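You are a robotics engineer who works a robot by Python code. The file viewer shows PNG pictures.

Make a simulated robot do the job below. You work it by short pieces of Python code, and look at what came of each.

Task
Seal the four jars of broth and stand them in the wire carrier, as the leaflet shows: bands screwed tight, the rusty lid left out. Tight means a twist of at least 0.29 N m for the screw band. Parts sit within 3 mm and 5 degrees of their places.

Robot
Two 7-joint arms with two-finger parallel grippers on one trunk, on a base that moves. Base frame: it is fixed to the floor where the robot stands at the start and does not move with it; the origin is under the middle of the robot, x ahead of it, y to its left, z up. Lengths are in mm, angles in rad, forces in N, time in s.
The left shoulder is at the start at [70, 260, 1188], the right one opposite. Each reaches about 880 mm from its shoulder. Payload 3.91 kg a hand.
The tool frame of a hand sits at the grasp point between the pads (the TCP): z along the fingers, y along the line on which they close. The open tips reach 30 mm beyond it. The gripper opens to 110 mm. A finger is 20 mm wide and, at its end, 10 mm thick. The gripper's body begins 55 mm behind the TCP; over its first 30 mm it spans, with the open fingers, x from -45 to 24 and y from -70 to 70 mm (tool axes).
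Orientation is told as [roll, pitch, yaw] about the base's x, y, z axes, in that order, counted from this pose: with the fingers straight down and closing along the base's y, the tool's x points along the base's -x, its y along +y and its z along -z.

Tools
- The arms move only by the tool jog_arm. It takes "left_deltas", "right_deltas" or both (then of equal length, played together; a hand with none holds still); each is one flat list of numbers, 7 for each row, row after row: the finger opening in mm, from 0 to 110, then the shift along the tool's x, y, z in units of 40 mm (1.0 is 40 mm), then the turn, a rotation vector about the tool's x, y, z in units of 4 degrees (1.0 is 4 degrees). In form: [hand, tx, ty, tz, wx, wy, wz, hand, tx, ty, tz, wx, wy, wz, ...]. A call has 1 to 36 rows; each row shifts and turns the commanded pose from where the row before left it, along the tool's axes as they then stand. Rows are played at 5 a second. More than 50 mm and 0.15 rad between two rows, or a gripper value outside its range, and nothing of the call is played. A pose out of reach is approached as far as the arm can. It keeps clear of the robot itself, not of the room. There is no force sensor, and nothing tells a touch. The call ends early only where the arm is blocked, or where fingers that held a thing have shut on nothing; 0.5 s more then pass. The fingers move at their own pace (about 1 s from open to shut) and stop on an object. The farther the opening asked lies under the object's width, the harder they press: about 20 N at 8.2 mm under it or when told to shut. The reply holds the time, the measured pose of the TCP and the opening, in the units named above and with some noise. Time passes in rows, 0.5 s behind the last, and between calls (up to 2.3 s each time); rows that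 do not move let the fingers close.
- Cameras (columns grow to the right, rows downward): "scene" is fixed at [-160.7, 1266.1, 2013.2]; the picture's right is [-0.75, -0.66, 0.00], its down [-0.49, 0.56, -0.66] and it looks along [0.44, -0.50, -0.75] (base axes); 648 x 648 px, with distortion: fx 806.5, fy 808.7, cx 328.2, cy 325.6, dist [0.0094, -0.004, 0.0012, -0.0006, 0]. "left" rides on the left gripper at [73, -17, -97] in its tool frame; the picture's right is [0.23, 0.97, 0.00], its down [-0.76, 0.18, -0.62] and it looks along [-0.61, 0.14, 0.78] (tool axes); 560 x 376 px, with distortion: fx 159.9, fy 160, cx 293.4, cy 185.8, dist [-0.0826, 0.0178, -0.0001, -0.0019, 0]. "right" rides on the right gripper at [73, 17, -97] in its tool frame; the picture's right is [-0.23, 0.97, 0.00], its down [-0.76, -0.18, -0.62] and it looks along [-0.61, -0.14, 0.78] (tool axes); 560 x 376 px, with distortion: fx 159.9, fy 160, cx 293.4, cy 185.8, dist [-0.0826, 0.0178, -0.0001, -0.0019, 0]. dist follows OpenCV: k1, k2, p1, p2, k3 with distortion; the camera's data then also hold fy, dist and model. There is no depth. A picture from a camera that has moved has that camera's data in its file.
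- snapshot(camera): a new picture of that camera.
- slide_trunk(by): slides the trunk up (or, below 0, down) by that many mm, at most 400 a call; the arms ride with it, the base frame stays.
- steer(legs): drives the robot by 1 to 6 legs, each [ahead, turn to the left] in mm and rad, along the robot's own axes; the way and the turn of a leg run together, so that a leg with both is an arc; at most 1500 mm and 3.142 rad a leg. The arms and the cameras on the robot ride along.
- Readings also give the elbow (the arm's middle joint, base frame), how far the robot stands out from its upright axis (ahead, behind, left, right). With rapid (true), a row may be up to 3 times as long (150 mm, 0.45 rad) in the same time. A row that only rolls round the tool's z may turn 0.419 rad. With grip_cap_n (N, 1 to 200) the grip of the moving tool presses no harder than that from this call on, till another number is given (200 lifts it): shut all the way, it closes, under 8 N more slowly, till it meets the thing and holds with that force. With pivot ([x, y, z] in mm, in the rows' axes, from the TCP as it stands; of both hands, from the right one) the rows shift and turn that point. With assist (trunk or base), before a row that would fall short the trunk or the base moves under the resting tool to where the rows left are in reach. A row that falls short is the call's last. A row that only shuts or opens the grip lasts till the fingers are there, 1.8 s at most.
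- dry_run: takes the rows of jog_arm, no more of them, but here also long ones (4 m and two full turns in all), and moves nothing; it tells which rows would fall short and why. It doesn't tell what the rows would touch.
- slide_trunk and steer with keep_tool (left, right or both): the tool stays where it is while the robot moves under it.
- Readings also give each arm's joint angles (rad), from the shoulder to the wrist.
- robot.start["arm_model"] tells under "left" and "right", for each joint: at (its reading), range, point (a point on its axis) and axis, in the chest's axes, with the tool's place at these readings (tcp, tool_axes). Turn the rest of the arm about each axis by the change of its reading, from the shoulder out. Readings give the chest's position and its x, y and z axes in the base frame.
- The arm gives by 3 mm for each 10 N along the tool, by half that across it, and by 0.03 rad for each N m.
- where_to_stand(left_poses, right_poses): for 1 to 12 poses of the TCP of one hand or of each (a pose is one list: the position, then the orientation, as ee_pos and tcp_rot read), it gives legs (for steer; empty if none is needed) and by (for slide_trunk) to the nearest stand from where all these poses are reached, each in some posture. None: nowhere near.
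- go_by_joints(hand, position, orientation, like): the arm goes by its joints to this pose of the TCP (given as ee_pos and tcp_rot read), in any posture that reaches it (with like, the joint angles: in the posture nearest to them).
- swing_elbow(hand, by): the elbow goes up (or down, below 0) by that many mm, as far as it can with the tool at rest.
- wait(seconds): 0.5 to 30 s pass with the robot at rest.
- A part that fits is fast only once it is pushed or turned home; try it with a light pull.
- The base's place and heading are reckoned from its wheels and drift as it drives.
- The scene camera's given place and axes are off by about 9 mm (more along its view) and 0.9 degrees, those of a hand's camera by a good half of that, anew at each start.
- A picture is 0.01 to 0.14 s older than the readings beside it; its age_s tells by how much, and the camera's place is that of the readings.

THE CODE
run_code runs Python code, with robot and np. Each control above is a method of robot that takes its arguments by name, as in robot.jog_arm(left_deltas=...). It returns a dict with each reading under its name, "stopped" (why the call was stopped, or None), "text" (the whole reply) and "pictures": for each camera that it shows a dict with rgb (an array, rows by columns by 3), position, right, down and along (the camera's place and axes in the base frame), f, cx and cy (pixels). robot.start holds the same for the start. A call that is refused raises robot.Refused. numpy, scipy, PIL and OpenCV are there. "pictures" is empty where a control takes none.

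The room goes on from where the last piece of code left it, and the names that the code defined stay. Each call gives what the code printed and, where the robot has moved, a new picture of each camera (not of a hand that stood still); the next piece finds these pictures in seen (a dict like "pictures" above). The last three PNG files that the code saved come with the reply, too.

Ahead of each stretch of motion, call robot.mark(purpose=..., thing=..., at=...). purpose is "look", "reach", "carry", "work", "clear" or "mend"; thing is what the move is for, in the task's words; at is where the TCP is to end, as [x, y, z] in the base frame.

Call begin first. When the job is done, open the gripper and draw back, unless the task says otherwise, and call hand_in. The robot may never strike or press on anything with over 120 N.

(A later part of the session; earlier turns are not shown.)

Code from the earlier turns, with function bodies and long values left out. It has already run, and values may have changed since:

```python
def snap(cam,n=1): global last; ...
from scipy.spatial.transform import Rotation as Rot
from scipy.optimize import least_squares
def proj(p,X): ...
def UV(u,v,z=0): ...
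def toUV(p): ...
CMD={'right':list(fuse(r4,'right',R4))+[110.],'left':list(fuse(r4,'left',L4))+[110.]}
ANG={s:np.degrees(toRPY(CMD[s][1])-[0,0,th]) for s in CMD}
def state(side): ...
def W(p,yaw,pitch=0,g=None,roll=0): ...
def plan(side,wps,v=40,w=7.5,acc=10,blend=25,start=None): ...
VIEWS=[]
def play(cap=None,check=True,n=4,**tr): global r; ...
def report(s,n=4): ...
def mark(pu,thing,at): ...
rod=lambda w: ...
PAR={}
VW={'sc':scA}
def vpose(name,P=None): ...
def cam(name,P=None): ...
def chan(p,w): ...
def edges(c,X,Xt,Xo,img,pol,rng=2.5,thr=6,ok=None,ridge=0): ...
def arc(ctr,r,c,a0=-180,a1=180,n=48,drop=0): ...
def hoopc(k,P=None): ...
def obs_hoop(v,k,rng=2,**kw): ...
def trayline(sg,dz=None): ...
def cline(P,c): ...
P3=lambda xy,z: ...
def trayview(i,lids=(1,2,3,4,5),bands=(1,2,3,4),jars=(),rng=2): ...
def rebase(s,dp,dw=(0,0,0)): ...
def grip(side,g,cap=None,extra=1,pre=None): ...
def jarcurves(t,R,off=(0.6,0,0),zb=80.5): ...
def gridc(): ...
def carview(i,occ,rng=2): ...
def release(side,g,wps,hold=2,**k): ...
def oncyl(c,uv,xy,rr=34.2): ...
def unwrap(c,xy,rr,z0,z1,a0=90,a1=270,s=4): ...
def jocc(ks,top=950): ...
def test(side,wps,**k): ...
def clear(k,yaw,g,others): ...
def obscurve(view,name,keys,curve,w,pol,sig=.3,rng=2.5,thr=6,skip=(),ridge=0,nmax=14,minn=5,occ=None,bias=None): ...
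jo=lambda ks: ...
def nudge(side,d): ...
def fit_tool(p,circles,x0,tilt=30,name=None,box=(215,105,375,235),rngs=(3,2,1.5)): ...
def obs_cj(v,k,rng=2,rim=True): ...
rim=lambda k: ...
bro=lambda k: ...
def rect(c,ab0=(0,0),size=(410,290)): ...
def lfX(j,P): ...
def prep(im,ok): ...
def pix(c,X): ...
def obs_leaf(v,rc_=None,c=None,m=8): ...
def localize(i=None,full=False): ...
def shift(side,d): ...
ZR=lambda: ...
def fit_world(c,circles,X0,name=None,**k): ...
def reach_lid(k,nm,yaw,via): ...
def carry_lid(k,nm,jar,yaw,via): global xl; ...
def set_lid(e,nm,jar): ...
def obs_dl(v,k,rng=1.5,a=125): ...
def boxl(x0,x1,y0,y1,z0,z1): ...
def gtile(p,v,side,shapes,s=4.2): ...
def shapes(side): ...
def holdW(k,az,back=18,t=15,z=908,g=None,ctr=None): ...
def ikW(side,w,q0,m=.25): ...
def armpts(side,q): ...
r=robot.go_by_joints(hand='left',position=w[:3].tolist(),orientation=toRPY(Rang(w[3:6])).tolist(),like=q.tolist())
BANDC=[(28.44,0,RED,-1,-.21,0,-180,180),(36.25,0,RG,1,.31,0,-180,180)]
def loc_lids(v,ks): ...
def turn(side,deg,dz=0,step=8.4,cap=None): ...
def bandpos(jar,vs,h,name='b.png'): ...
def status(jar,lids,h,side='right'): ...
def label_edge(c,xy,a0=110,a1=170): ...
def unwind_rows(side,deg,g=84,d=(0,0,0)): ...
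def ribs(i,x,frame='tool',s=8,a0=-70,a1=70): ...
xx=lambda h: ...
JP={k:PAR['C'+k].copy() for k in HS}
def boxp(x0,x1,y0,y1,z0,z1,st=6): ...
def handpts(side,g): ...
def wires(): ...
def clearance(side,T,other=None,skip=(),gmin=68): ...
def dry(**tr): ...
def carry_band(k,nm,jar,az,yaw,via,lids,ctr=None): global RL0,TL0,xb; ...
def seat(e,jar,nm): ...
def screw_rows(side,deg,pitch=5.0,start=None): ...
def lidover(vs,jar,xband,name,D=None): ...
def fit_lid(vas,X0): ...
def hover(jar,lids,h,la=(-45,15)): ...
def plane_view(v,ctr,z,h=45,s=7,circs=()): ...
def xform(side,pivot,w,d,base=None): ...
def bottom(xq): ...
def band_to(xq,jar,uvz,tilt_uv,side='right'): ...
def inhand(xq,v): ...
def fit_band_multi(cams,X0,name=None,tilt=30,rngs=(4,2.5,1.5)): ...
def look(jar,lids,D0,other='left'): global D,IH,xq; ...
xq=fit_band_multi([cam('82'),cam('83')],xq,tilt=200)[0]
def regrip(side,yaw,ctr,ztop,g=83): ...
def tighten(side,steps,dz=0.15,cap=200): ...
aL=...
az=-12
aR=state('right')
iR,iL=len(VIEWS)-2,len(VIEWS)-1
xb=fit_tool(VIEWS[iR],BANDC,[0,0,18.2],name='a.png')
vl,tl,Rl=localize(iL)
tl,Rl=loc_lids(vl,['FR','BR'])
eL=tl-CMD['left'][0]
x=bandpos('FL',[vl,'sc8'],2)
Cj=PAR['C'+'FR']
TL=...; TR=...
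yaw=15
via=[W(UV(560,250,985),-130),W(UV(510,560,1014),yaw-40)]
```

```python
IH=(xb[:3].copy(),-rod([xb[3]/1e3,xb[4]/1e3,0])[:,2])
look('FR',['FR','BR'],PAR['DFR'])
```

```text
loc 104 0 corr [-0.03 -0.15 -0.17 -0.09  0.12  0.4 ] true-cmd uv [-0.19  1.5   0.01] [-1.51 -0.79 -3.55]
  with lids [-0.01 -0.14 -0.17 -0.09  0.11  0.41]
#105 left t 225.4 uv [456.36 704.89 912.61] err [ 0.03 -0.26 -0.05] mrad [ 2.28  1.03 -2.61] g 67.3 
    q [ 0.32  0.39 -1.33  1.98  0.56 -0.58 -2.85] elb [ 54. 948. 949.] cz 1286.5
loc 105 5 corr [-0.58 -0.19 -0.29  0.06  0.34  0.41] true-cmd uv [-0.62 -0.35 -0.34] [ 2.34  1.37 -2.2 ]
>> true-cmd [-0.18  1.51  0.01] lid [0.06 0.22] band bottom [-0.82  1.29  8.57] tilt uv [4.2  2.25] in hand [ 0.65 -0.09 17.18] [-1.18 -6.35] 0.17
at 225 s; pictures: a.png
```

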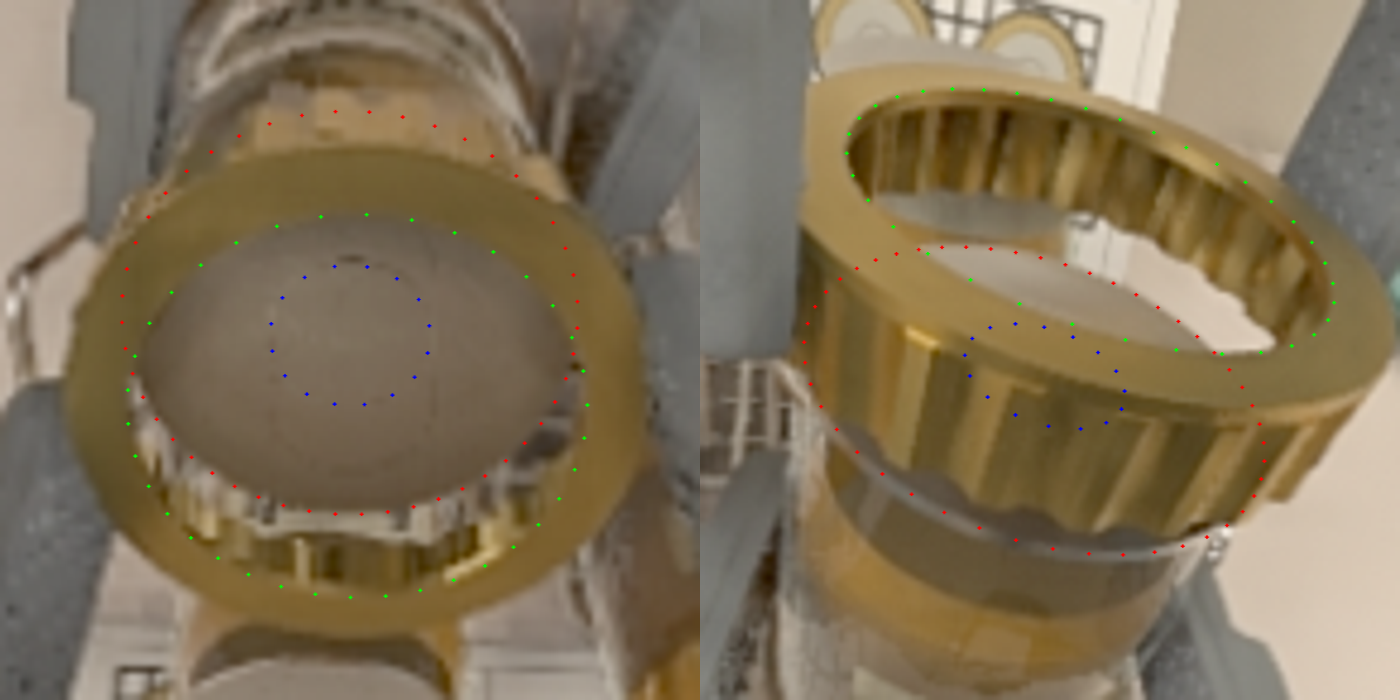

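```python
xq[2]-=0.4; xq[:2]+=UV(0.15,0,0)[:2]
a=band_to(xq,'FR',(0,2.0,1.0),(-72,0)); T=plan('right',[a],v=12,w=2,acc=6); print(len(T),clearance('right',T,np.array([state('left')]),skip=['FR'],gmin=72))
mark('carry','third screw band',P3(PAR['CFR'],977)); play(cap=12,right=T)
look('FR',['FR','BR'],PAR['DFR'])
```

```text
4 {'FL': (11.9, 4.0), 'BR': (46.3, 4.0), 'BL': (71.3, 4.0), 'wire': (61.4, 4.0), 'top': (109.3, 4.0), 'leaf': (183.5, 4.0), 'hand': (25.4, 4.0)}
#106 right t 226.5 uv [472.89 705.86 985.13] err [-0.4   1.85 -0.7 ] mrad [-1.28 -2.49 -5.65] g 71.7 
    q [ 1.77 -0.04 -2.    1.71 -1.18  0.18 -2.8 ] elb [ 542.  521. 1346.] cz 1286.5
loc 106 0 corr [0. 0. 0. 0. 0. 0.] true-cmd uv [-0.07  1.89 -0.7 ] [-1.28 -2.49 -5.65]
  with lids [-0.51 -0.13 -0.74 -0.07  0.1   0.43]
#107 left t 226.5 uv [456.41 704.86 912.62] err [ 0.08 -0.28 -0.04] mrad [ 1.91  0.96 -2.56] g 67.3 
    q [ 0.32  0.39 -1.33  1.98  0.56 -0.58 -2.84] elb [ 54. 948. 949.] cz 1286.5
loc 107 5 corr [-0.61 -0.19 -0.28  0.44  0.41  0.39] true-cmd uv [-0.6  -0.37 -0.32] [ 2.35  1.36 -2.17]
>> true-cmd [-0.59  1.85 -1.44] lid [ 0.6  -0.31] band bottom [-1.12  2.03  1.24] tilt uv [-77.32   4.64] in hand [ 1.23 -0.3  16.02] [-8.14 -2.8 ] 0.25
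at 227 s; pictures: scene, right, a.png
```

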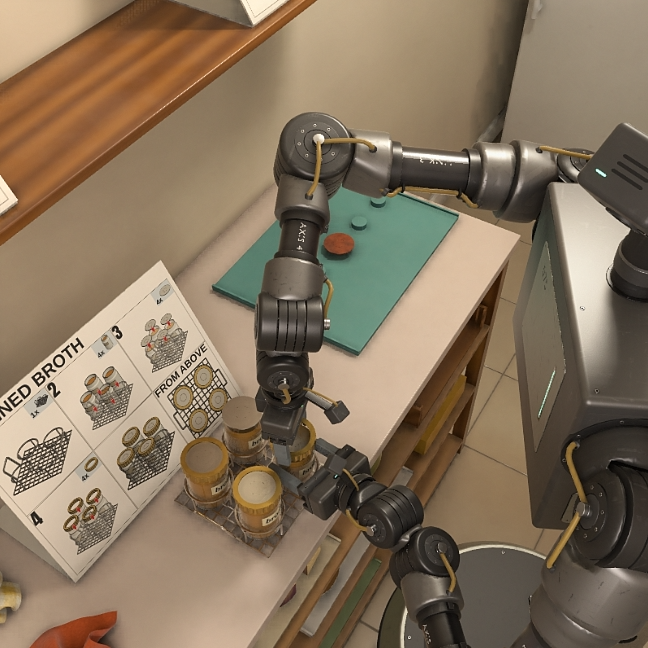

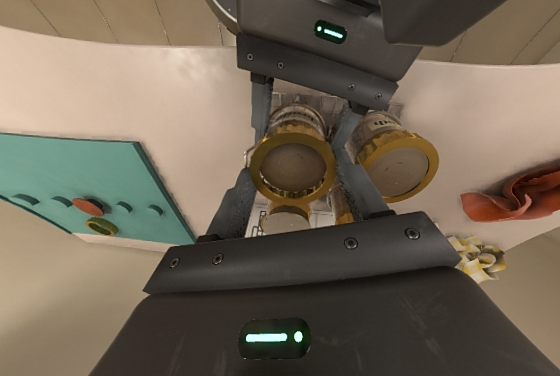

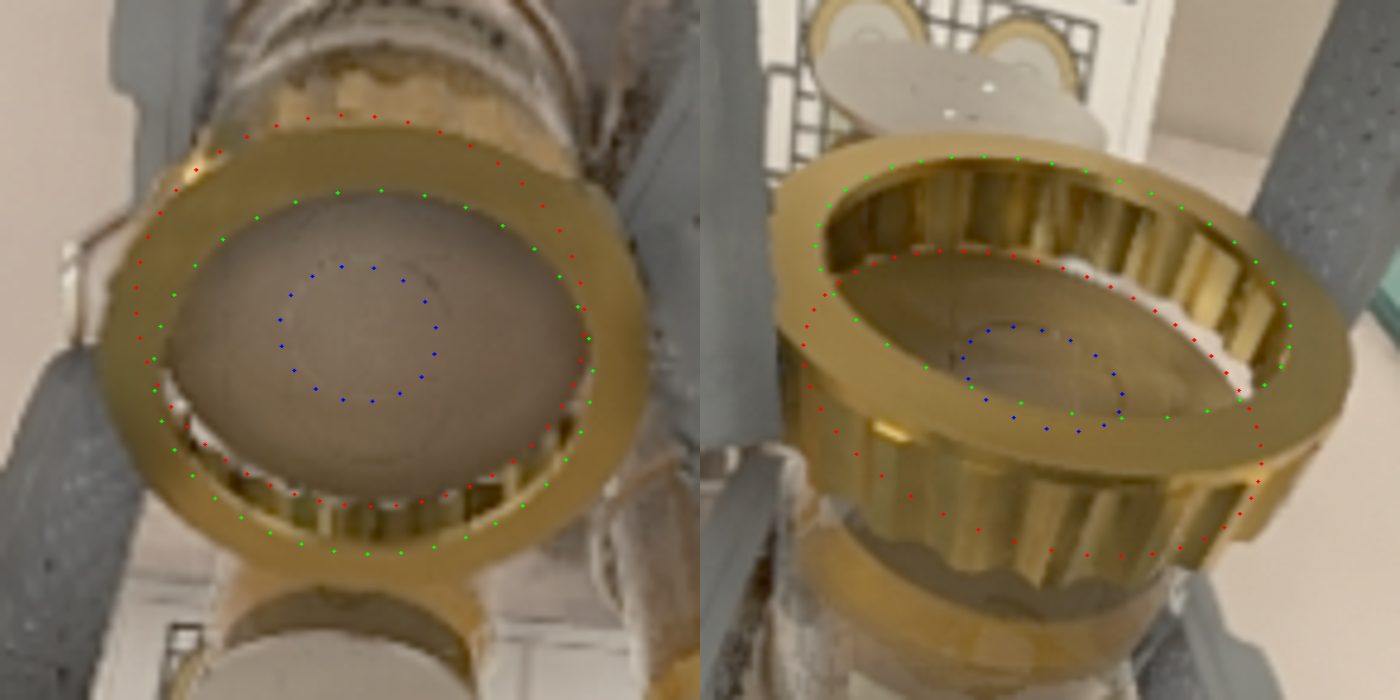

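```python
print(BANDC)
xb2=fit_tool(VIEWS[106],BANDC,[0,0,18.2],tilt=15); xb1=fit_tool(VIEWS[104],BANDC,[0,0,18.2],tilt=15)
```

```text
[(28.44, 0, [1, 0, 0], -1, -0.21, 0, -180, 180), (36.25, 0, [1, -0.8, 0], 1, 0.31, 0, -180, 180)]
in hand [-0.22 -0.16 20.03 -1.88 10.58] rms px 0.22 [54, 4]
in hand [ 0.79 -0.07 17.4   4.77  0.59] rms px 0.17 [27, 14]
at 227 s; pictures: none, as the robot has not moved
```

```python
BH={'BL':P3(JP['BL'],PAR['dz'][0]+1.9),'FL':P3(JP['FL'],PAR['dz'][0]+1.8)}
def joint(vr,vl,jar,xb,lids,bands,name='a.png',sig_in=(.3,.15,.3),sig_t=8,sigD=.25):
    vs=[str(vr),str(vl)]; z0=PAR['dz'][0]
    for v in vs:
        if v not in VW: localize(int(v))
    base={v:PAR['v'+v].copy() for v in vs}; nleaf={v:obs_leaf(v) for v in vs}
    for v in vs:
        if nleaf[v]<3: base[v][:]=0
    def unpack(x):
        P=dict(PAR); P['v'+vs[0]]=base[vs[0]]+x[:6]; P['v'+vs[1]]=base[vs[1]]+x[6:12]
        t,R=vpose(vs[0],P); cb=t+R@(xb[:3]+x[12:15]); nb=-R@rod([(xb[3]+x[15])/1e3,(xb[4]+x[16])/1e3,0])[:,2]
        return [cam(v,P) for v in vs],np.r_[cb,-nb[1]*1e3,nb[0]*1e3],PAR['D'+jar][:2]+x[17:19]
    def curves(x):
        cs,q,D=unpack(x); Rb=rod([q[3]/1e3,q[4]/1e3,0]); out=[]
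        for c in cs:
            for r_,a0,a1,pol in ((28.44,75,285,-1),(36.25,-100,100,1)):
                out.append((c,[(A-q[:3])@Rb.T+q[:3] for A in arc(q[:3],r_,c,a0,a1,60)],[.6,.4,-1.2],pol,'band'))
                for k in bands: out.append((c,arc(BH[k],r_,c,a0,a1,30),[.6,.4,-1.2],pol,k))
            out.append((c,arc(P3(D,z0),32.42,c,-80,80,50),[.3,.3,.4],0,'lid'))
            for k in lids: out.append((c,arc(P3(PAR['D'+k],z0),32.42,c,-125,125,40),[.2,.3,.5],0,'lid'+k))
        return out,cs,q
    def visible(c,X,cs,q,tag):
        Q=X[:,None]+(c['position']-X)[:,None]/np.linalg.norm(c['position']-X,axis=1)[:,None,None]*np.arange(2,260,1.)[None,:,None]; ok=np.ones(len(X),bool)
        for o in cs:
            if o is c: continue
            w=(Q-o['tcp'])@o['R']; ay=np.abs(w[...,1]); ok&=~((np.abs(w[...,0])<11.5)&(ay>o['g']/2-.5)&(ay<o['g']/2+np.where(w[...,2]<11,16,11))&(w[...,2]<31)).any(1)
        occ=[(BH[k],np.eye(3)) for k in BH if k!=tag]+([] if tag=='band' else [(q[:3],rod([q[3]/1e3,q[4]/1e3,0]))])
        for cb,Rb in occ:
            w=(Q-cb)@Rb; rr=np.hypot(w[...,0],w[...,1]); ok&=~(((w[...,2]<.5)&(w[...,2]>-2.5)&(rr>27)&(rr<37.5))|((w[...,2]<0)&(w[...,2]>-16)&(rr>34)&(rr<37.5))).any(1)
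        return ok
    x=np.zeros(19); sg=np.r_[[.5]*3,[1.5]*3,[.5]*3,[1.5]*3,sig_in,sig_t,sig_t,sigD,sigD]
    for rng in (2.5,1.6,1.2):
        C,cs,q=curves(x); E=[edges(c,*X,chan(c,w),pol,rng,4,visible(c,X[0],cs,q,tag)) for c,X,w,pol,tag in C]
        def f(x):
            C,_,_=curves(x); res=np.concatenate([((proj(c,X[0])-uv)*nn).sum(1)[g]/.3 for (c,X,_,_,_),(g,uv,nn) in zip(C,E)])
            return np.r_[np.sign(res)*1.5*np.sqrt(np.log1p((res/1.5)**2))/2.5,x/sg]
        x=least_squares(f,x,x_scale=sg).x
    C,cs,q=curves(x); D=unpack(x)[2]
    print([(c['side'][0],tag,int(g.sum()),round(float(np.median(((proj(c,X[0])-uv)*nn).sum(1)[g])),2)) for (c,X,_,_,tag),(g,uv,nn) in zip(C,E) if g.sum()>2])
    for i,v in enumerate(vs): PAR['v'+v]=base[v]+x[6*i:6*i+6]
    Cz=P3(PAR['C'+jar],z0)
    print('views',PAR['v'+vs[0]],PAR['v'+vs[1]],'slip',x[12:17]); print('>> lid',toUV(P3(D,0)-P3(Cz,0))[:2],'band bottom',toUV(bottom(q)-Cz),'tilt uv',toUV(np.r_[q[3:],0])[:2],'true-cmd',toUV(vpose(vs[0])[0]-VW[vs[0]]['cmd'][0]))
    lidover(vs,jar,q,name,D); return q
xq=joint(104,105,'FR',xb,['BR'],['FL','BL'],'b.png')
xq=joint(106,107,'FR',xb,['BR'],['FL','BL'])
```

```text
[('r', 'band', 49, 0.03), ('r', 'FL', 18, -0.08), ('r', 'band', 37, -0.0), ('r', 'FL', 19, -0.1), ('r', 'lid', 42, -0.04), ('r', 'lidBR', 9, -0.16), ('l', 'band', 30, -0.06), ('l', 'FL', 26, -0.05), ('l', 'BL', 16, -0.01), ('l', 'band', 52, -0.01), ('l', 'FL', 22, -0.09), ('l', 'BL', 12, 0.19), ('l', 'lid', 27, 0.0), ('l', 'lidBR', 15, -0.09)]
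views [-0.19  0.04  0.14 -0.15  0.14 -0.16] [-0.66 -0.22 -0.63 -0.32 -0.41  1.23] slip [-0.01  0.   -0.16 -0.69 -1.45]
>> lid [0.1  0.33] band bottom [-0.67  1.56  8.21] tilt uv [-0.5   1.58] true-cmd [-0.32  1.72  0.33]
[('r', 'band', 50, 0.01), ('r', 'FL', 19, 0.03), ('r', 'band', 31, -0.0), ('r', 'FL', 19, -0.1), ('r', 'lid', 31, -0.01), ('r', 'lidBR', 6, -0.58), ('l', 'band', 21, 0.03), ('l', 'FL', 27, 0.09), ('l', 'BL', 14, 0.0), ('l', 'band', 53, -0.01), ('l', 'FL', 21, -0.07), ('l', 'BL', 12, 0.09), ('l', 'lid', 34, 0.04), ('l', 'lidBR', 31, 0.01)]
views [-0.59 -0.83  0.4  -0.67  0.1   0.64] [-0.65 -0.2  -0.62 -0.16 -0.57  1.06] slip [ 0.04 -0.03 -0.24 -0.32 -1.19]
>> lid [0.03 0.43] band bottom [-0.48  1.65  0.6 ] tilt uv [-77.73  -1.66] true-cmd [-0.79  1.18 -0.3 ]
at 227 s; pictures: b.png, a.png
```

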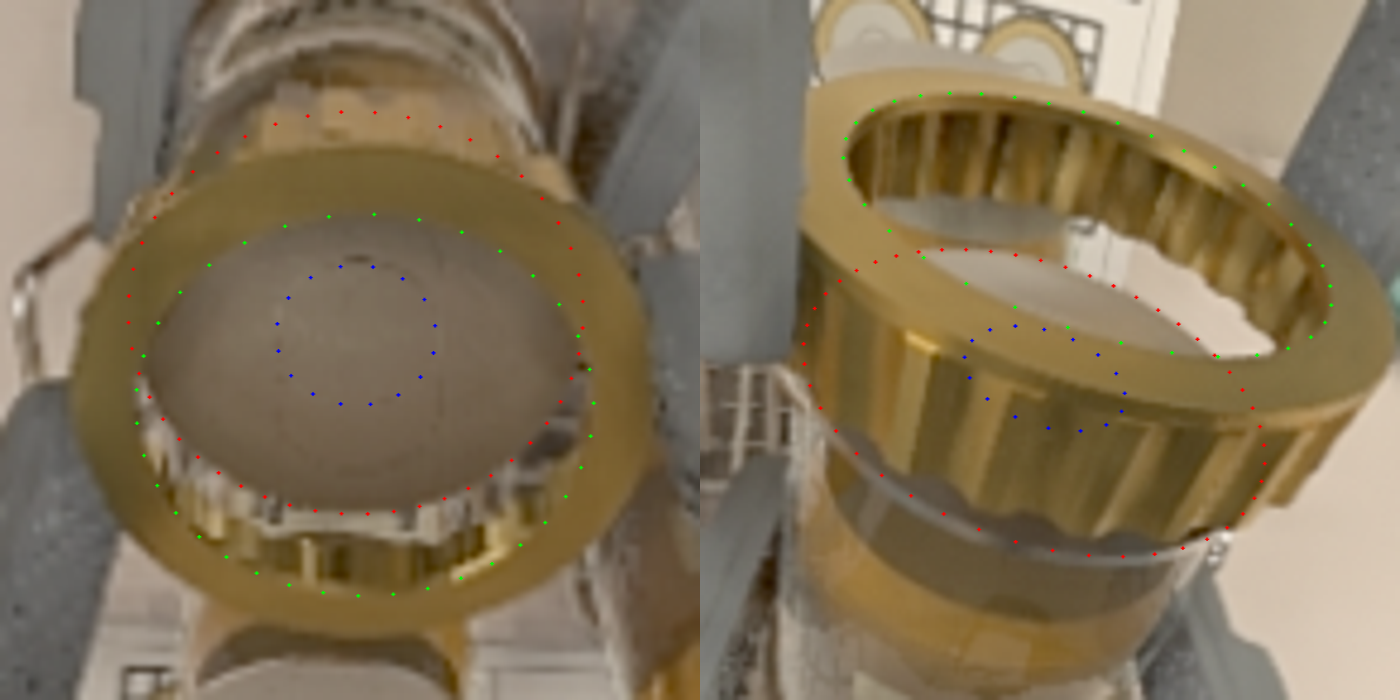

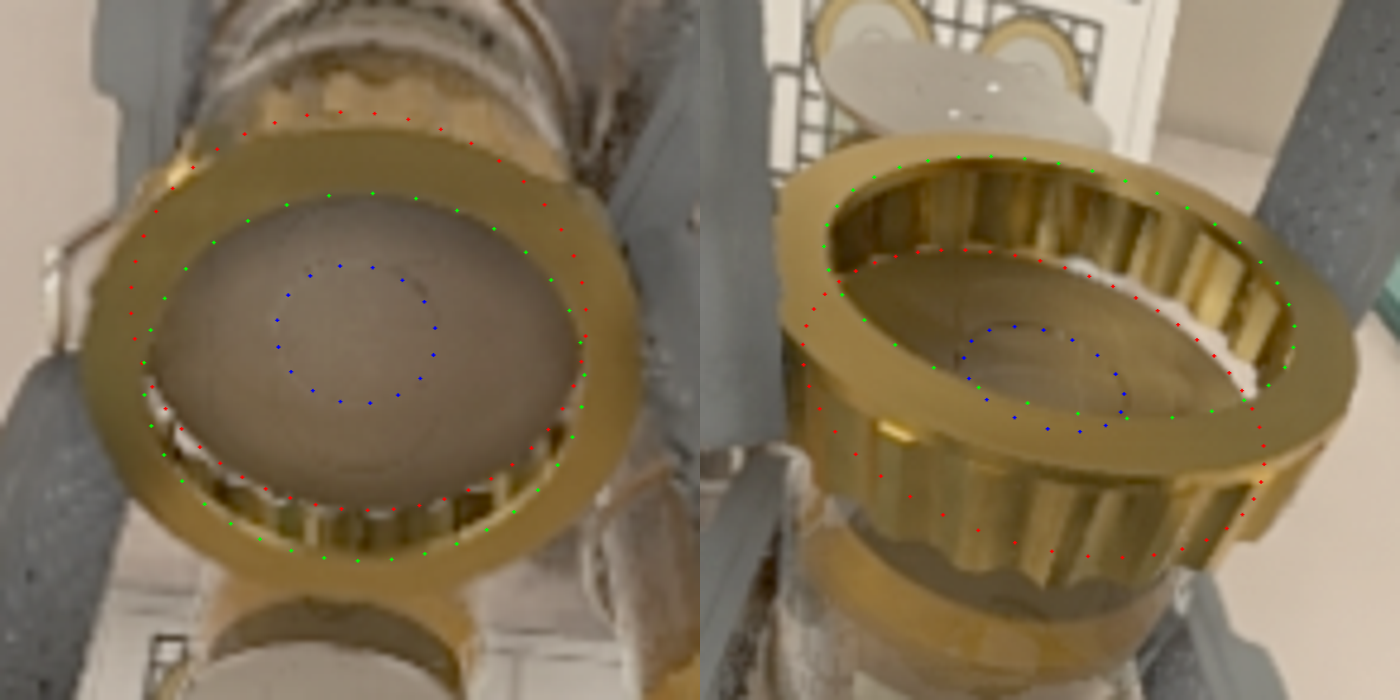

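```python
T=np.array([band_to(xq,'FR',p,(tt,0)) for p,tt in (((-.15,.7,.5),-77),((.1,-.1,0),-75),((.1,-.15,-1.2),-70),((.1,-.1,-2.8),-62),((.1,0,-4.3),-52))])
play(cap=12,right=T); report('left'); n=len(VIEWS); xq=joint(n-2,n-1,'FR',xb,['BR'],['FL','BL'],sig_in=(.4,.15,1),sig_t=30,sigD=.6)
```

```text
#108 right t 227.9 uv [473.57 703.36 980.23] err [-0.37  1.87 -0.73] mrad [-2.46 -3.47 -4.31] g 71.7 
    q [ 1.76 -0.01 -2.    1.73 -1.16  0.15 -2.8 ] elb [ 548.  515. 1344.] cz 1286.5
#109 left t 227.9 uv [456.41 704.88 912.61] err [ 0.08 -0.26 -0.05] mrad [ 2.33  1.03 -2.66] g 67.3 
    q [ 0.32  0.39 -1.33  1.98  0.56 -0.58 -2.85] elb [ 54. 948. 949.] cz 1286.5
loc 108 0 corr [0. 0. 0. 0. 0. 0.] true-cmd uv [-0.03  1.91 -0.73] [-2.46 -3.47 -4.31]
loc 109 5 corr [-0.58 -0.2  -0.29  0.1   0.35  0.4 ] true-cmd uv [-0.57 -0.37 -0.34] [ 2.42  1.38 -2.26]
[('r', 'band', 56, 0.11), ('r', 'FL', 17, 0.01), ('r', 'band', 26, 0.01), ('r', 'FL', 20, -0.01), ('r', 'lid', 30, -0.0), ('r', 'lidBR', 3, -0.27), ('l', 'band', 35, 0.15), ('l', 'FL', 26, 0.08), ('l', 'BL', 17, -0.1), ('l', 'band', 51, -0.01), ('l', 'FL', 21, -0.08), ('l', 'BL', 12, 0.19), ('l', 'lid', 37, 0.02), ('l', 'lidBR', 32, 0.0)]
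views [ 0.09 -0.45  0.25  0.17 -0.08  0.13] [-0.66 -0.13 -0.64 -0.77 -0.84  0.79] slip [ 0.06 -0.13 -0.29 -3.2  -5.5 ]
>> lid [0.18 0.39] band bottom [ 0.97  0.2  -4.46] tilt uv [-48.71  -4.68] true-cmd [-0.02  1.45 -0.49]
at 228 s; pictures: scene, right, a.png
```

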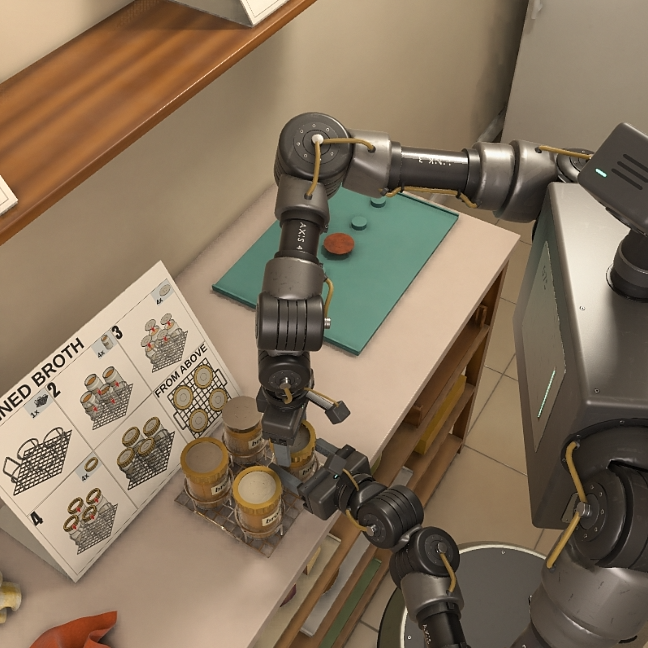

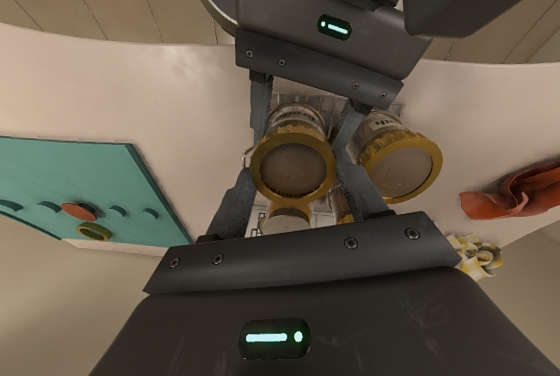

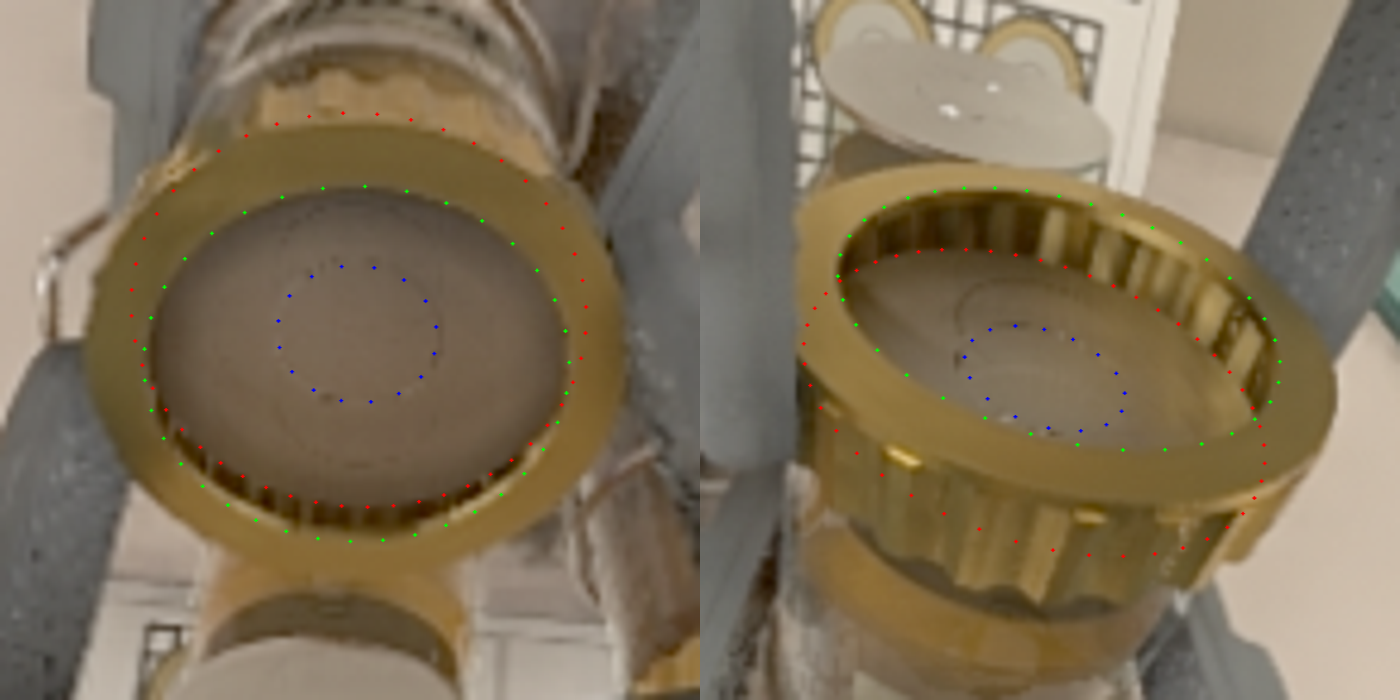

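```python
T=np.array([band_to(xq,'FR',p,(tt,-2)) for p,tt in (((.6,.15,-5.0),-28),((.45,.1,-6.2),-8),((.4,.1,-7.5),0),((.4,.1,-8.5),0))])
play(cap=12,right=T); report('left'); n=len(VIEWS); xq=joint(n-2,n-1,'FR',xb,['BR'],['FL','BL'],sig_in=(.4,.15,1),sig_t=30,sigD=.6)
print(state('right'),[l for l in r['text'].split('\n') if 'allow' in l])
for deg in (300,320,330,335):
    T=screw_rows('right',deg); print(deg,dry(right=T),clearance('right',T,np.array([state('left')]),skip=['FR'],gmin=72))
```

```text
#110 right t 229.0 uv [473.02 701.62 977.62] err [-0.44  1.88  0.71] mrad [-2.28 -4.12 -2.9 ] g 71.7 
    q [ 1.75  0.02 -2.    1.77 -1.13  0.1  -2.79] elb [ 553.  505. 1342.] cz 1286.6
#111 left t 229.0 uv [456.45 704.81 912.7 ] err [ 0.13 -0.32  0.04] mrad [ 2.3   0.96 -2.65] g 67.3 
    q [ 0.32  0.39 -1.33  1.98  0.56 -0.58 -2.84] elb [ 54. 948. 949.] cz 1286.6
loc 110 0 corr [0. 0. 0. 0. 0. 0.] true-cmd uv [-0.1   1.93  0.71] [-2.28 -4.12 -2.9 ]
loc 111 5 corr [-0.59 -0.37 -0.42  0.14  0.51  0.18] true-cmd uv [-0.58 -0.6  -0.38] [ 2.44  1.47 -2.48]
[('r', 'band', 54, 0.06), ('r', 'FL', 18, 0.02), ('r', 'band', 29, 0.0), ('r', 'FL', 20, -0.1), ('l', 'band', 40, 0.02), ('l', 'FL', 26, 0.01), ('l', 'BL', 17, -0.09), ('l', 'band', 50, -0.02), ('l', 'FL', 21, -0.1), ('l', 'BL', 14, 0.1), ('l', 'lid', 35, -0.02), ('l', 'lidBR', 24, -0.01)]
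views [-0.26 -0.34 -0.37 -0.4  -0.06  0.28] [-0.73 -0.28 -0.73 -0.65 -0.34  0.57] slip [-0.05 -0.12 -0.24 -5.55 -4.06]
>> lid [0.14 0.35] band bottom [ 0.11  0.32 -7.79] tilt uv [ 1.4  -0.78] true-cmd [-0.42  1.64  0.35]
[341.74 772.41 976.91  -0.07   0.14  15.     0.  ] ["right joints allow a turn about the tool's z of: [5.76, -0.349]"]
300 (24, 'every row is in reach') {'FL': (10.2, 14.5), 'BR': (9.5, 23.5), 'BL': (50.7, 18.0), 'wire': (46.6, 15.0), 'top': (99.7, 24.0), 'leaf': (154.9, 24.0), 'hand': (15.6, 21.0)}
320 (26, 'every row is in reach') {'FL': (10.2, 14.5), 'BR': (9.5, 9.0), 'BL': (50.7, 18.0), 'wire': (46.6, 15.0), 'top': (99.4, 26.0), 'leaf': (155.1, 23.5), 'hand': (15.6, 21.0)}
330 (27, 'every row is in reach') {'FL': (10.2, 14.5), 'BR': (9.5, 9.0), 'BL': (50.7, 18.0), 'wire': (46.6, 15.0), 'top': (99.2, 27.0), 'leaf': (155.1, 23.5), 'hand': (15.3, 27.0)}
335 (27, 'every row is in reach') {'FL': (10.2, 14.5), 'BR': (9.5, 9.0), 'BL': (50.7, 18.0), 'wire': (45.5, 27.0), 'top': (99.2, 27.0), 'leaf': (155.1, 23.5), 'hand': (15.3, 27.0)}
at 229 s; pictures: scene, right, a.png
```

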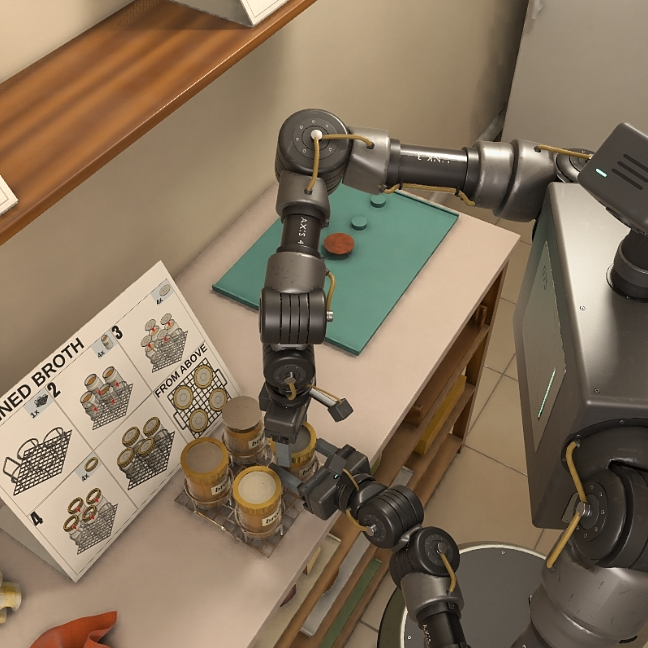

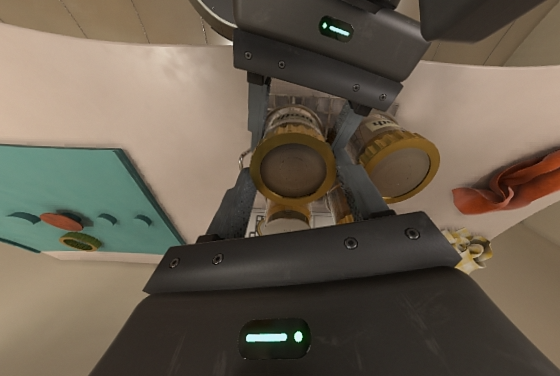

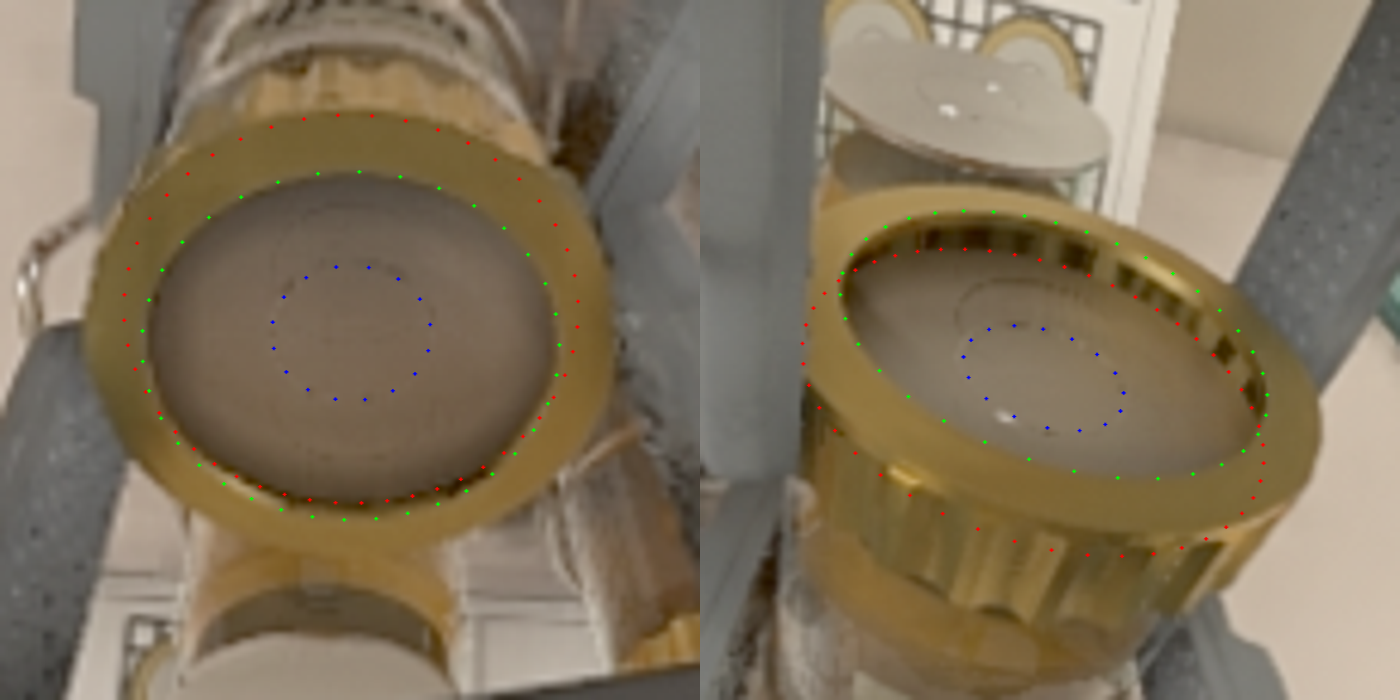

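```python
TL0,RL0=vpose('111')
T=screw_rows('right',315); mark('work','third screw band, screwed down',T[-1,:3]); play(cap=12,right=T)
def meas(jar,lids,bands,side='right',**k):
    o='left' if side=='right' else 'right'; report(o); n=len(VIEWS); assert VIEWS[n-2]['side']==side
    q=joint(n-2,n-1,jar,xb,lids,bands,**{**dict(sig_in=(.8,.2,1.5),sig_t=30,sigD=.3),**k})
    t,R=vpose(str(n-2)); tl,Rl=vpose(str(n-1))
    print('>> band top',toUV(q[:3]-P3(PAR['C'+jar],PAR['dz'][0])),'in hand',R.T@(q[:3]-t),'turner lag',Rot.from_matrix(R@VIEWS[n-2]['cmd'][1].T).as_rotvec()*1000,'holder moved',toUV(tl-TL0),Rot.from_matrix(Rl@RL0.T).as_rotvec()*1000,'yaw',ANG[side][2]); return q
xq=meas('FR',['BR'],['FL','BL'])
```

```text
#112 right t 234.4 uv [472.67 701.65 973.05] err [-0.79  1.85  0.52] mrad [ 1.51 -0.64 -1.6 ] g 71.7 
    q [ 1.66  0.05 -1.89  1.75 -1.25  0.04  2.67] elb [ 564.  495. 1312.] cz 1288.0
#113 left t 234.4 uv [456.56 704.38 912.67] err [ 0.32 -0.72  0.01] mrad [ 2.12  1.42 -3.24] g 67.3 
    q [ 0.32  0.39 -1.33  1.97  0.56 -0.57 -2.84] elb [ 55. 949. 948.] cz 1288.0
loc 112 4 corr [-0.02 -0.71 -0.12 -0.13  0.13 -0.79] true-cmd uv [-0.59  1.27  0.41] [ 1.38 -0.5  -2.4 ]
loc 113 1 corr [-0.13 -0.02 -0.37 -0.57  0.34  0.18] true-cmd uv [ 0.06 -0.76 -0.36] [ 1.55  1.77 -3.06]
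[('r', 'band', 54, 0.08), ('r', 'FL', 5, 0.19), ('r', 'band', 41, -0.01), ('r', 'lidBR', 14, -0.4), ('l', 'band', 23, 0.09), ('l', 'FL', 25, 0.08), ('l', 'BL', 23, -0.01), ('l', 'band', 23, 0.01), ('l', 'FL', 20, -0.08), ('l', 'BL', 20, 0.0)]
views [ 0.09 -0.74 -0.24 -0.27  0.23 -0.59] [-0.65 -0.35 -0.7  -0.7  -0.54  0.48] slip [-0.26 -0.08 -0.27  2.39 -0.99]
>> lid [0.01 0.14] band bottom [  0.33  -0.04 -12.19] tilt uv [-4.13 -0.53] true-cmd [-0.48  1.22  0.29]
>> band top [0.32 0.03 3.81] in hand [ 0.1  -0.11 17.74] turner lag [ 1.24 -0.4  -2.19] holder moved [ 0.18 -0.51  0.  ] [-0.22  0.26 -0.69] yaw -299.99507622330583
at 234 s; pictures: scene, right, a.png
```

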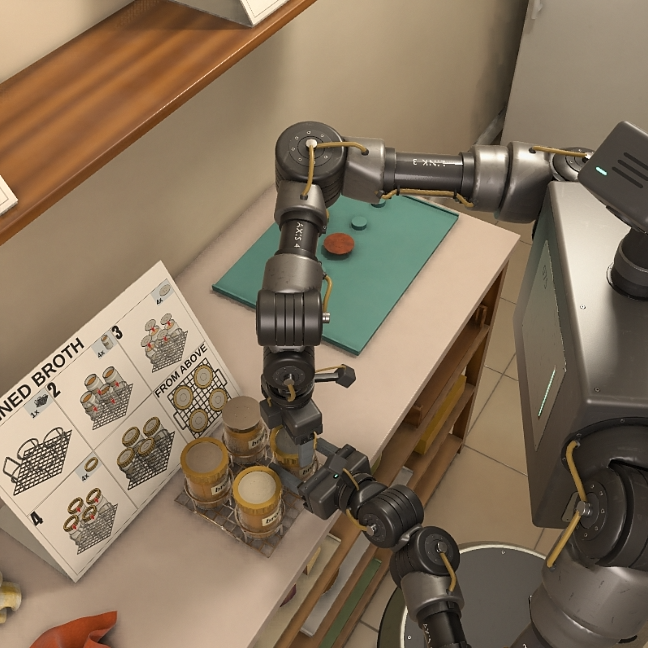

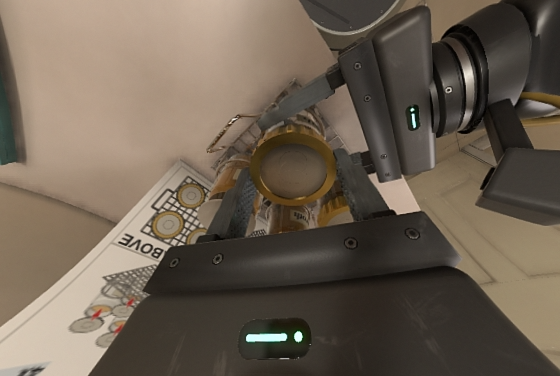

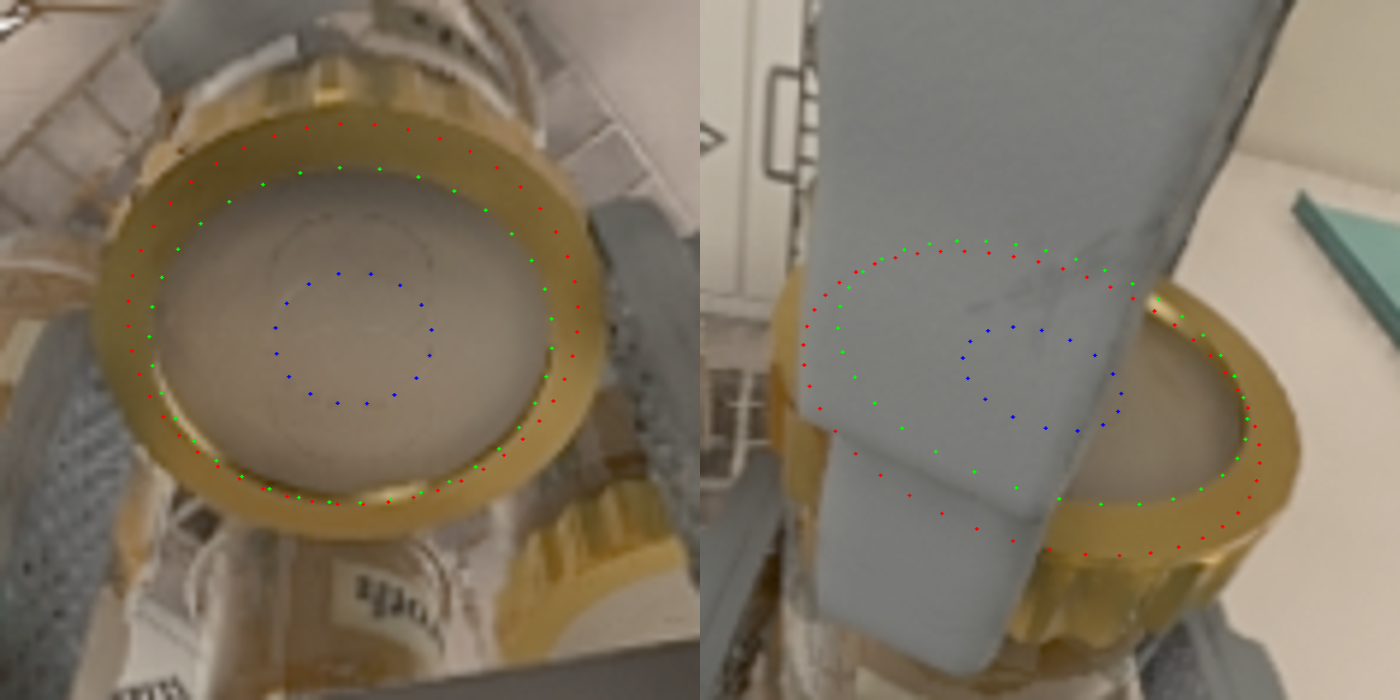

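```python
T=regrip('right',-150,xq[:2]-UV(-.45,1.35,0)[:2],xq[2]+.2,g=82); print(dry(right=T),clearance('right',T,np.array([state('left')]),gmin=72))
mark('work','third screw band, screwed down',T[-1,:3]); play(right=T)
vr,t,R=localize(); t,R=loc_lids(vr,['BR']); report('left'); vl,tl,Rl=localize(); x=bandpos('FR',[vr,vl],3.8); xh=R.T@(x[:3]-t); print('in hand',xh)
```

```text
(9, 'every row is in reach') {'FR': (2.0, 8.5), 'FL': (5.6, 8.0), 'BR': (4.7, 3.5), 'BL': (46.1, 5.0), 'wire': (42.7, 9.0), 'top': (99.3, 9.0), 'leaf': (150.4, 2.5), 'hand': (12.6, 2.0)}
#114 right t 236.9 uv [472.41 701.6  972.57] err [-1.11  2.05  0.3 ] mrad [-1.29 -2.52  7.13] g 81.8 
    q [ 1.86 -0.04 -2.19  1.79 -0.91  0.15  0.15] elb [ 538.  522. 1377.] cz 1286.9
loc 114 0 corr [0. 0. 0. 0. 0. 0.] true-cmd uv [-0.73  2.22  0.3 ] [-1.29 -2.52  7.13]
  with lids [ 1.22 -0.15 -0.13  0.   -0.08 -0.15]
#115 left t 236.9 uv [456.32 704.52 912.67] err [ 0.06 -0.63  0.01] mrad [ 2.65  1.56 -2.21] g 67.3 
    q [ 0.32  0.39 -1.33  1.98  0.56 -0.58 -2.85] elb [ 54. 948. 945.] cz 1286.9
loc 115 4 corr [-0.68 -0.32 -0.37  0.06  0.43  0.34] true-cmd uv [-0.78 -0.82 -0.36] [ 2.71  1.99 -1.87]
BAND FR [-0.18  0.06  4.38] tilt [4.53 2.36] [60, 49, 40, 47] 0.16
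in hand [-1.47 -0.34 16.8 ]
at 237 s; pictures: scene, right, b.png
```

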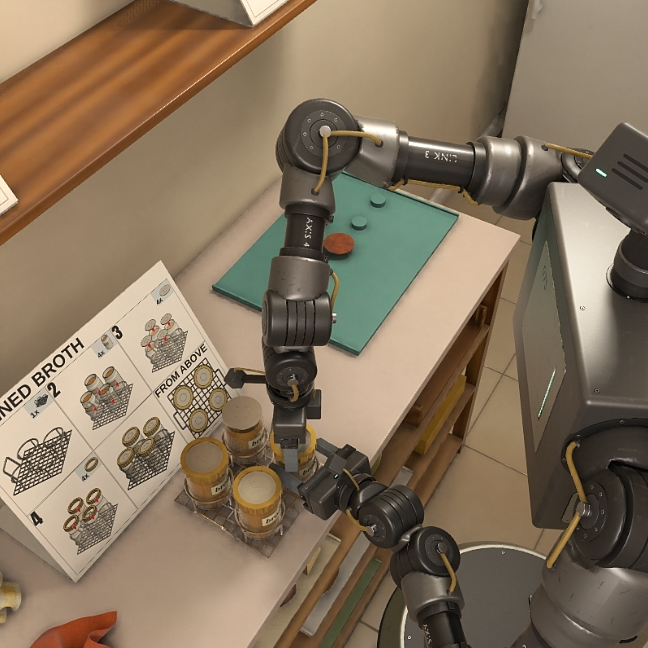

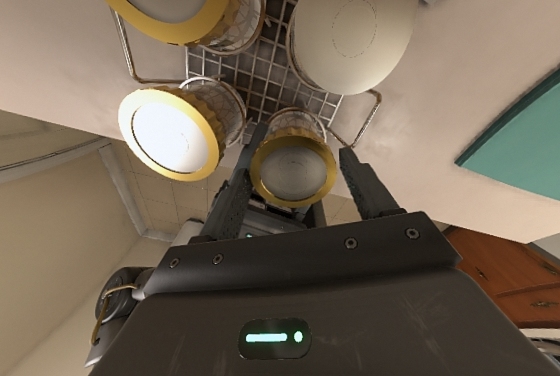

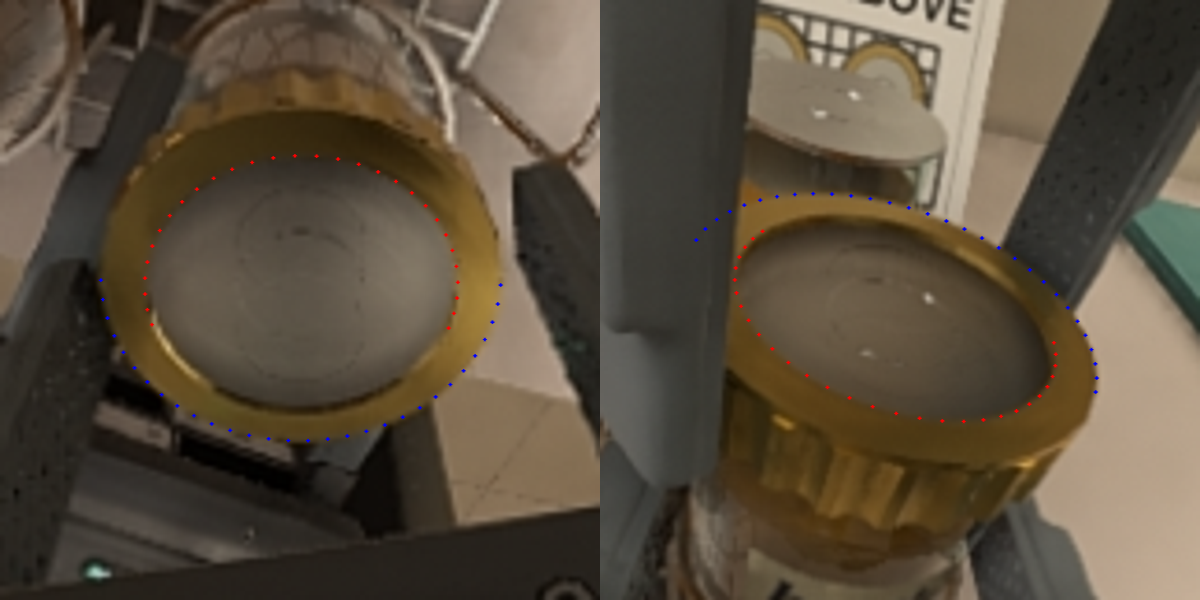

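```python
a=nudge('right',[-1.2,-.3,0]); b=a.copy(); b[6]=0
T=np.r_[[a,b],screw_rows('right',126,start=b)]; play(cap=12,right=T)
xb=np.r_[0,0,17.2,0,0.]; xq=meas('FR',['BR'],['FL','BL'])
```

```text
#116 right t 240.3 uv [471.86 701.89 970.15] err [-0.59  2.78 -0.38] mrad [-1.62  1.7  -1.67] g 72.7 
    q [ 1.7   0.04 -1.95  1.76 -1.18  0.06  2.27] elb [ 555.  500. 1322.] cz 1288.0
#117 left t 240.3 uv [456.66 704.87 912.65] err [ 0.33 -0.23 -0.01] mrad [ 2.44  0.9  -3.64] g 67.3 
    q [ 0.32  0.39 -1.33  1.97  0.56 -0.57 -2.84] elb [ 53. 947. 947.] cz 1288.0
loc 116 10 corr [ 0.32 -0.93  0.5  -0.75 -0.71 -0.63] true-cmd uv [0.07 1.87 0.12] [-2.36  0.99 -2.31]
loc 117 4 corr [-0.7  -0.52 -0.38  0.09  0.45  0.24] true-cmd uv [-0.49 -0.67 -0.39] [ 2.53  1.35 -3.4 ]
[('r', 'band', 53, 0.1), ('r', 'band', 39, 0.01), ('r', 'lidBR', 24, -0.16), ('l', 'band', 25, 0.1), ('l', 'FL', 27, 0.01), ('l', 'BL', 23, -0.11), ('l', 'band', 24, -0.05), ('l', 'FL', 19, -0.11), ('l', 'BL', 22, 0.11), ('l', 'lidBR', 15, -0.28)]
views [ 0.28 -1.36  0.47 -0.62 -0.28 -0.4 ] [-0.95 -0.58 -0.76 -0.33 -0.78  0.42] slip [-0.34 -0.05 -0.25  2.78 -0.26]
>> lid [0.01 0.14] band bottom [ -0.4    0.06 -13.6 ] tilt uv [-1.98 -1.  ] true-cmd [-0.05  1.45  0.09]
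>> band top [-0.42  0.09  2.4 ] in hand [-0.34 -0.05 16.95] turner lag [-2.23  1.42 -2.08] holder moved [-0.05 -0.21 -0.08] [ 0.46 -0.49 -1.15] yaw -276.0
at 240 s; pictures: scene, right, a.png
```

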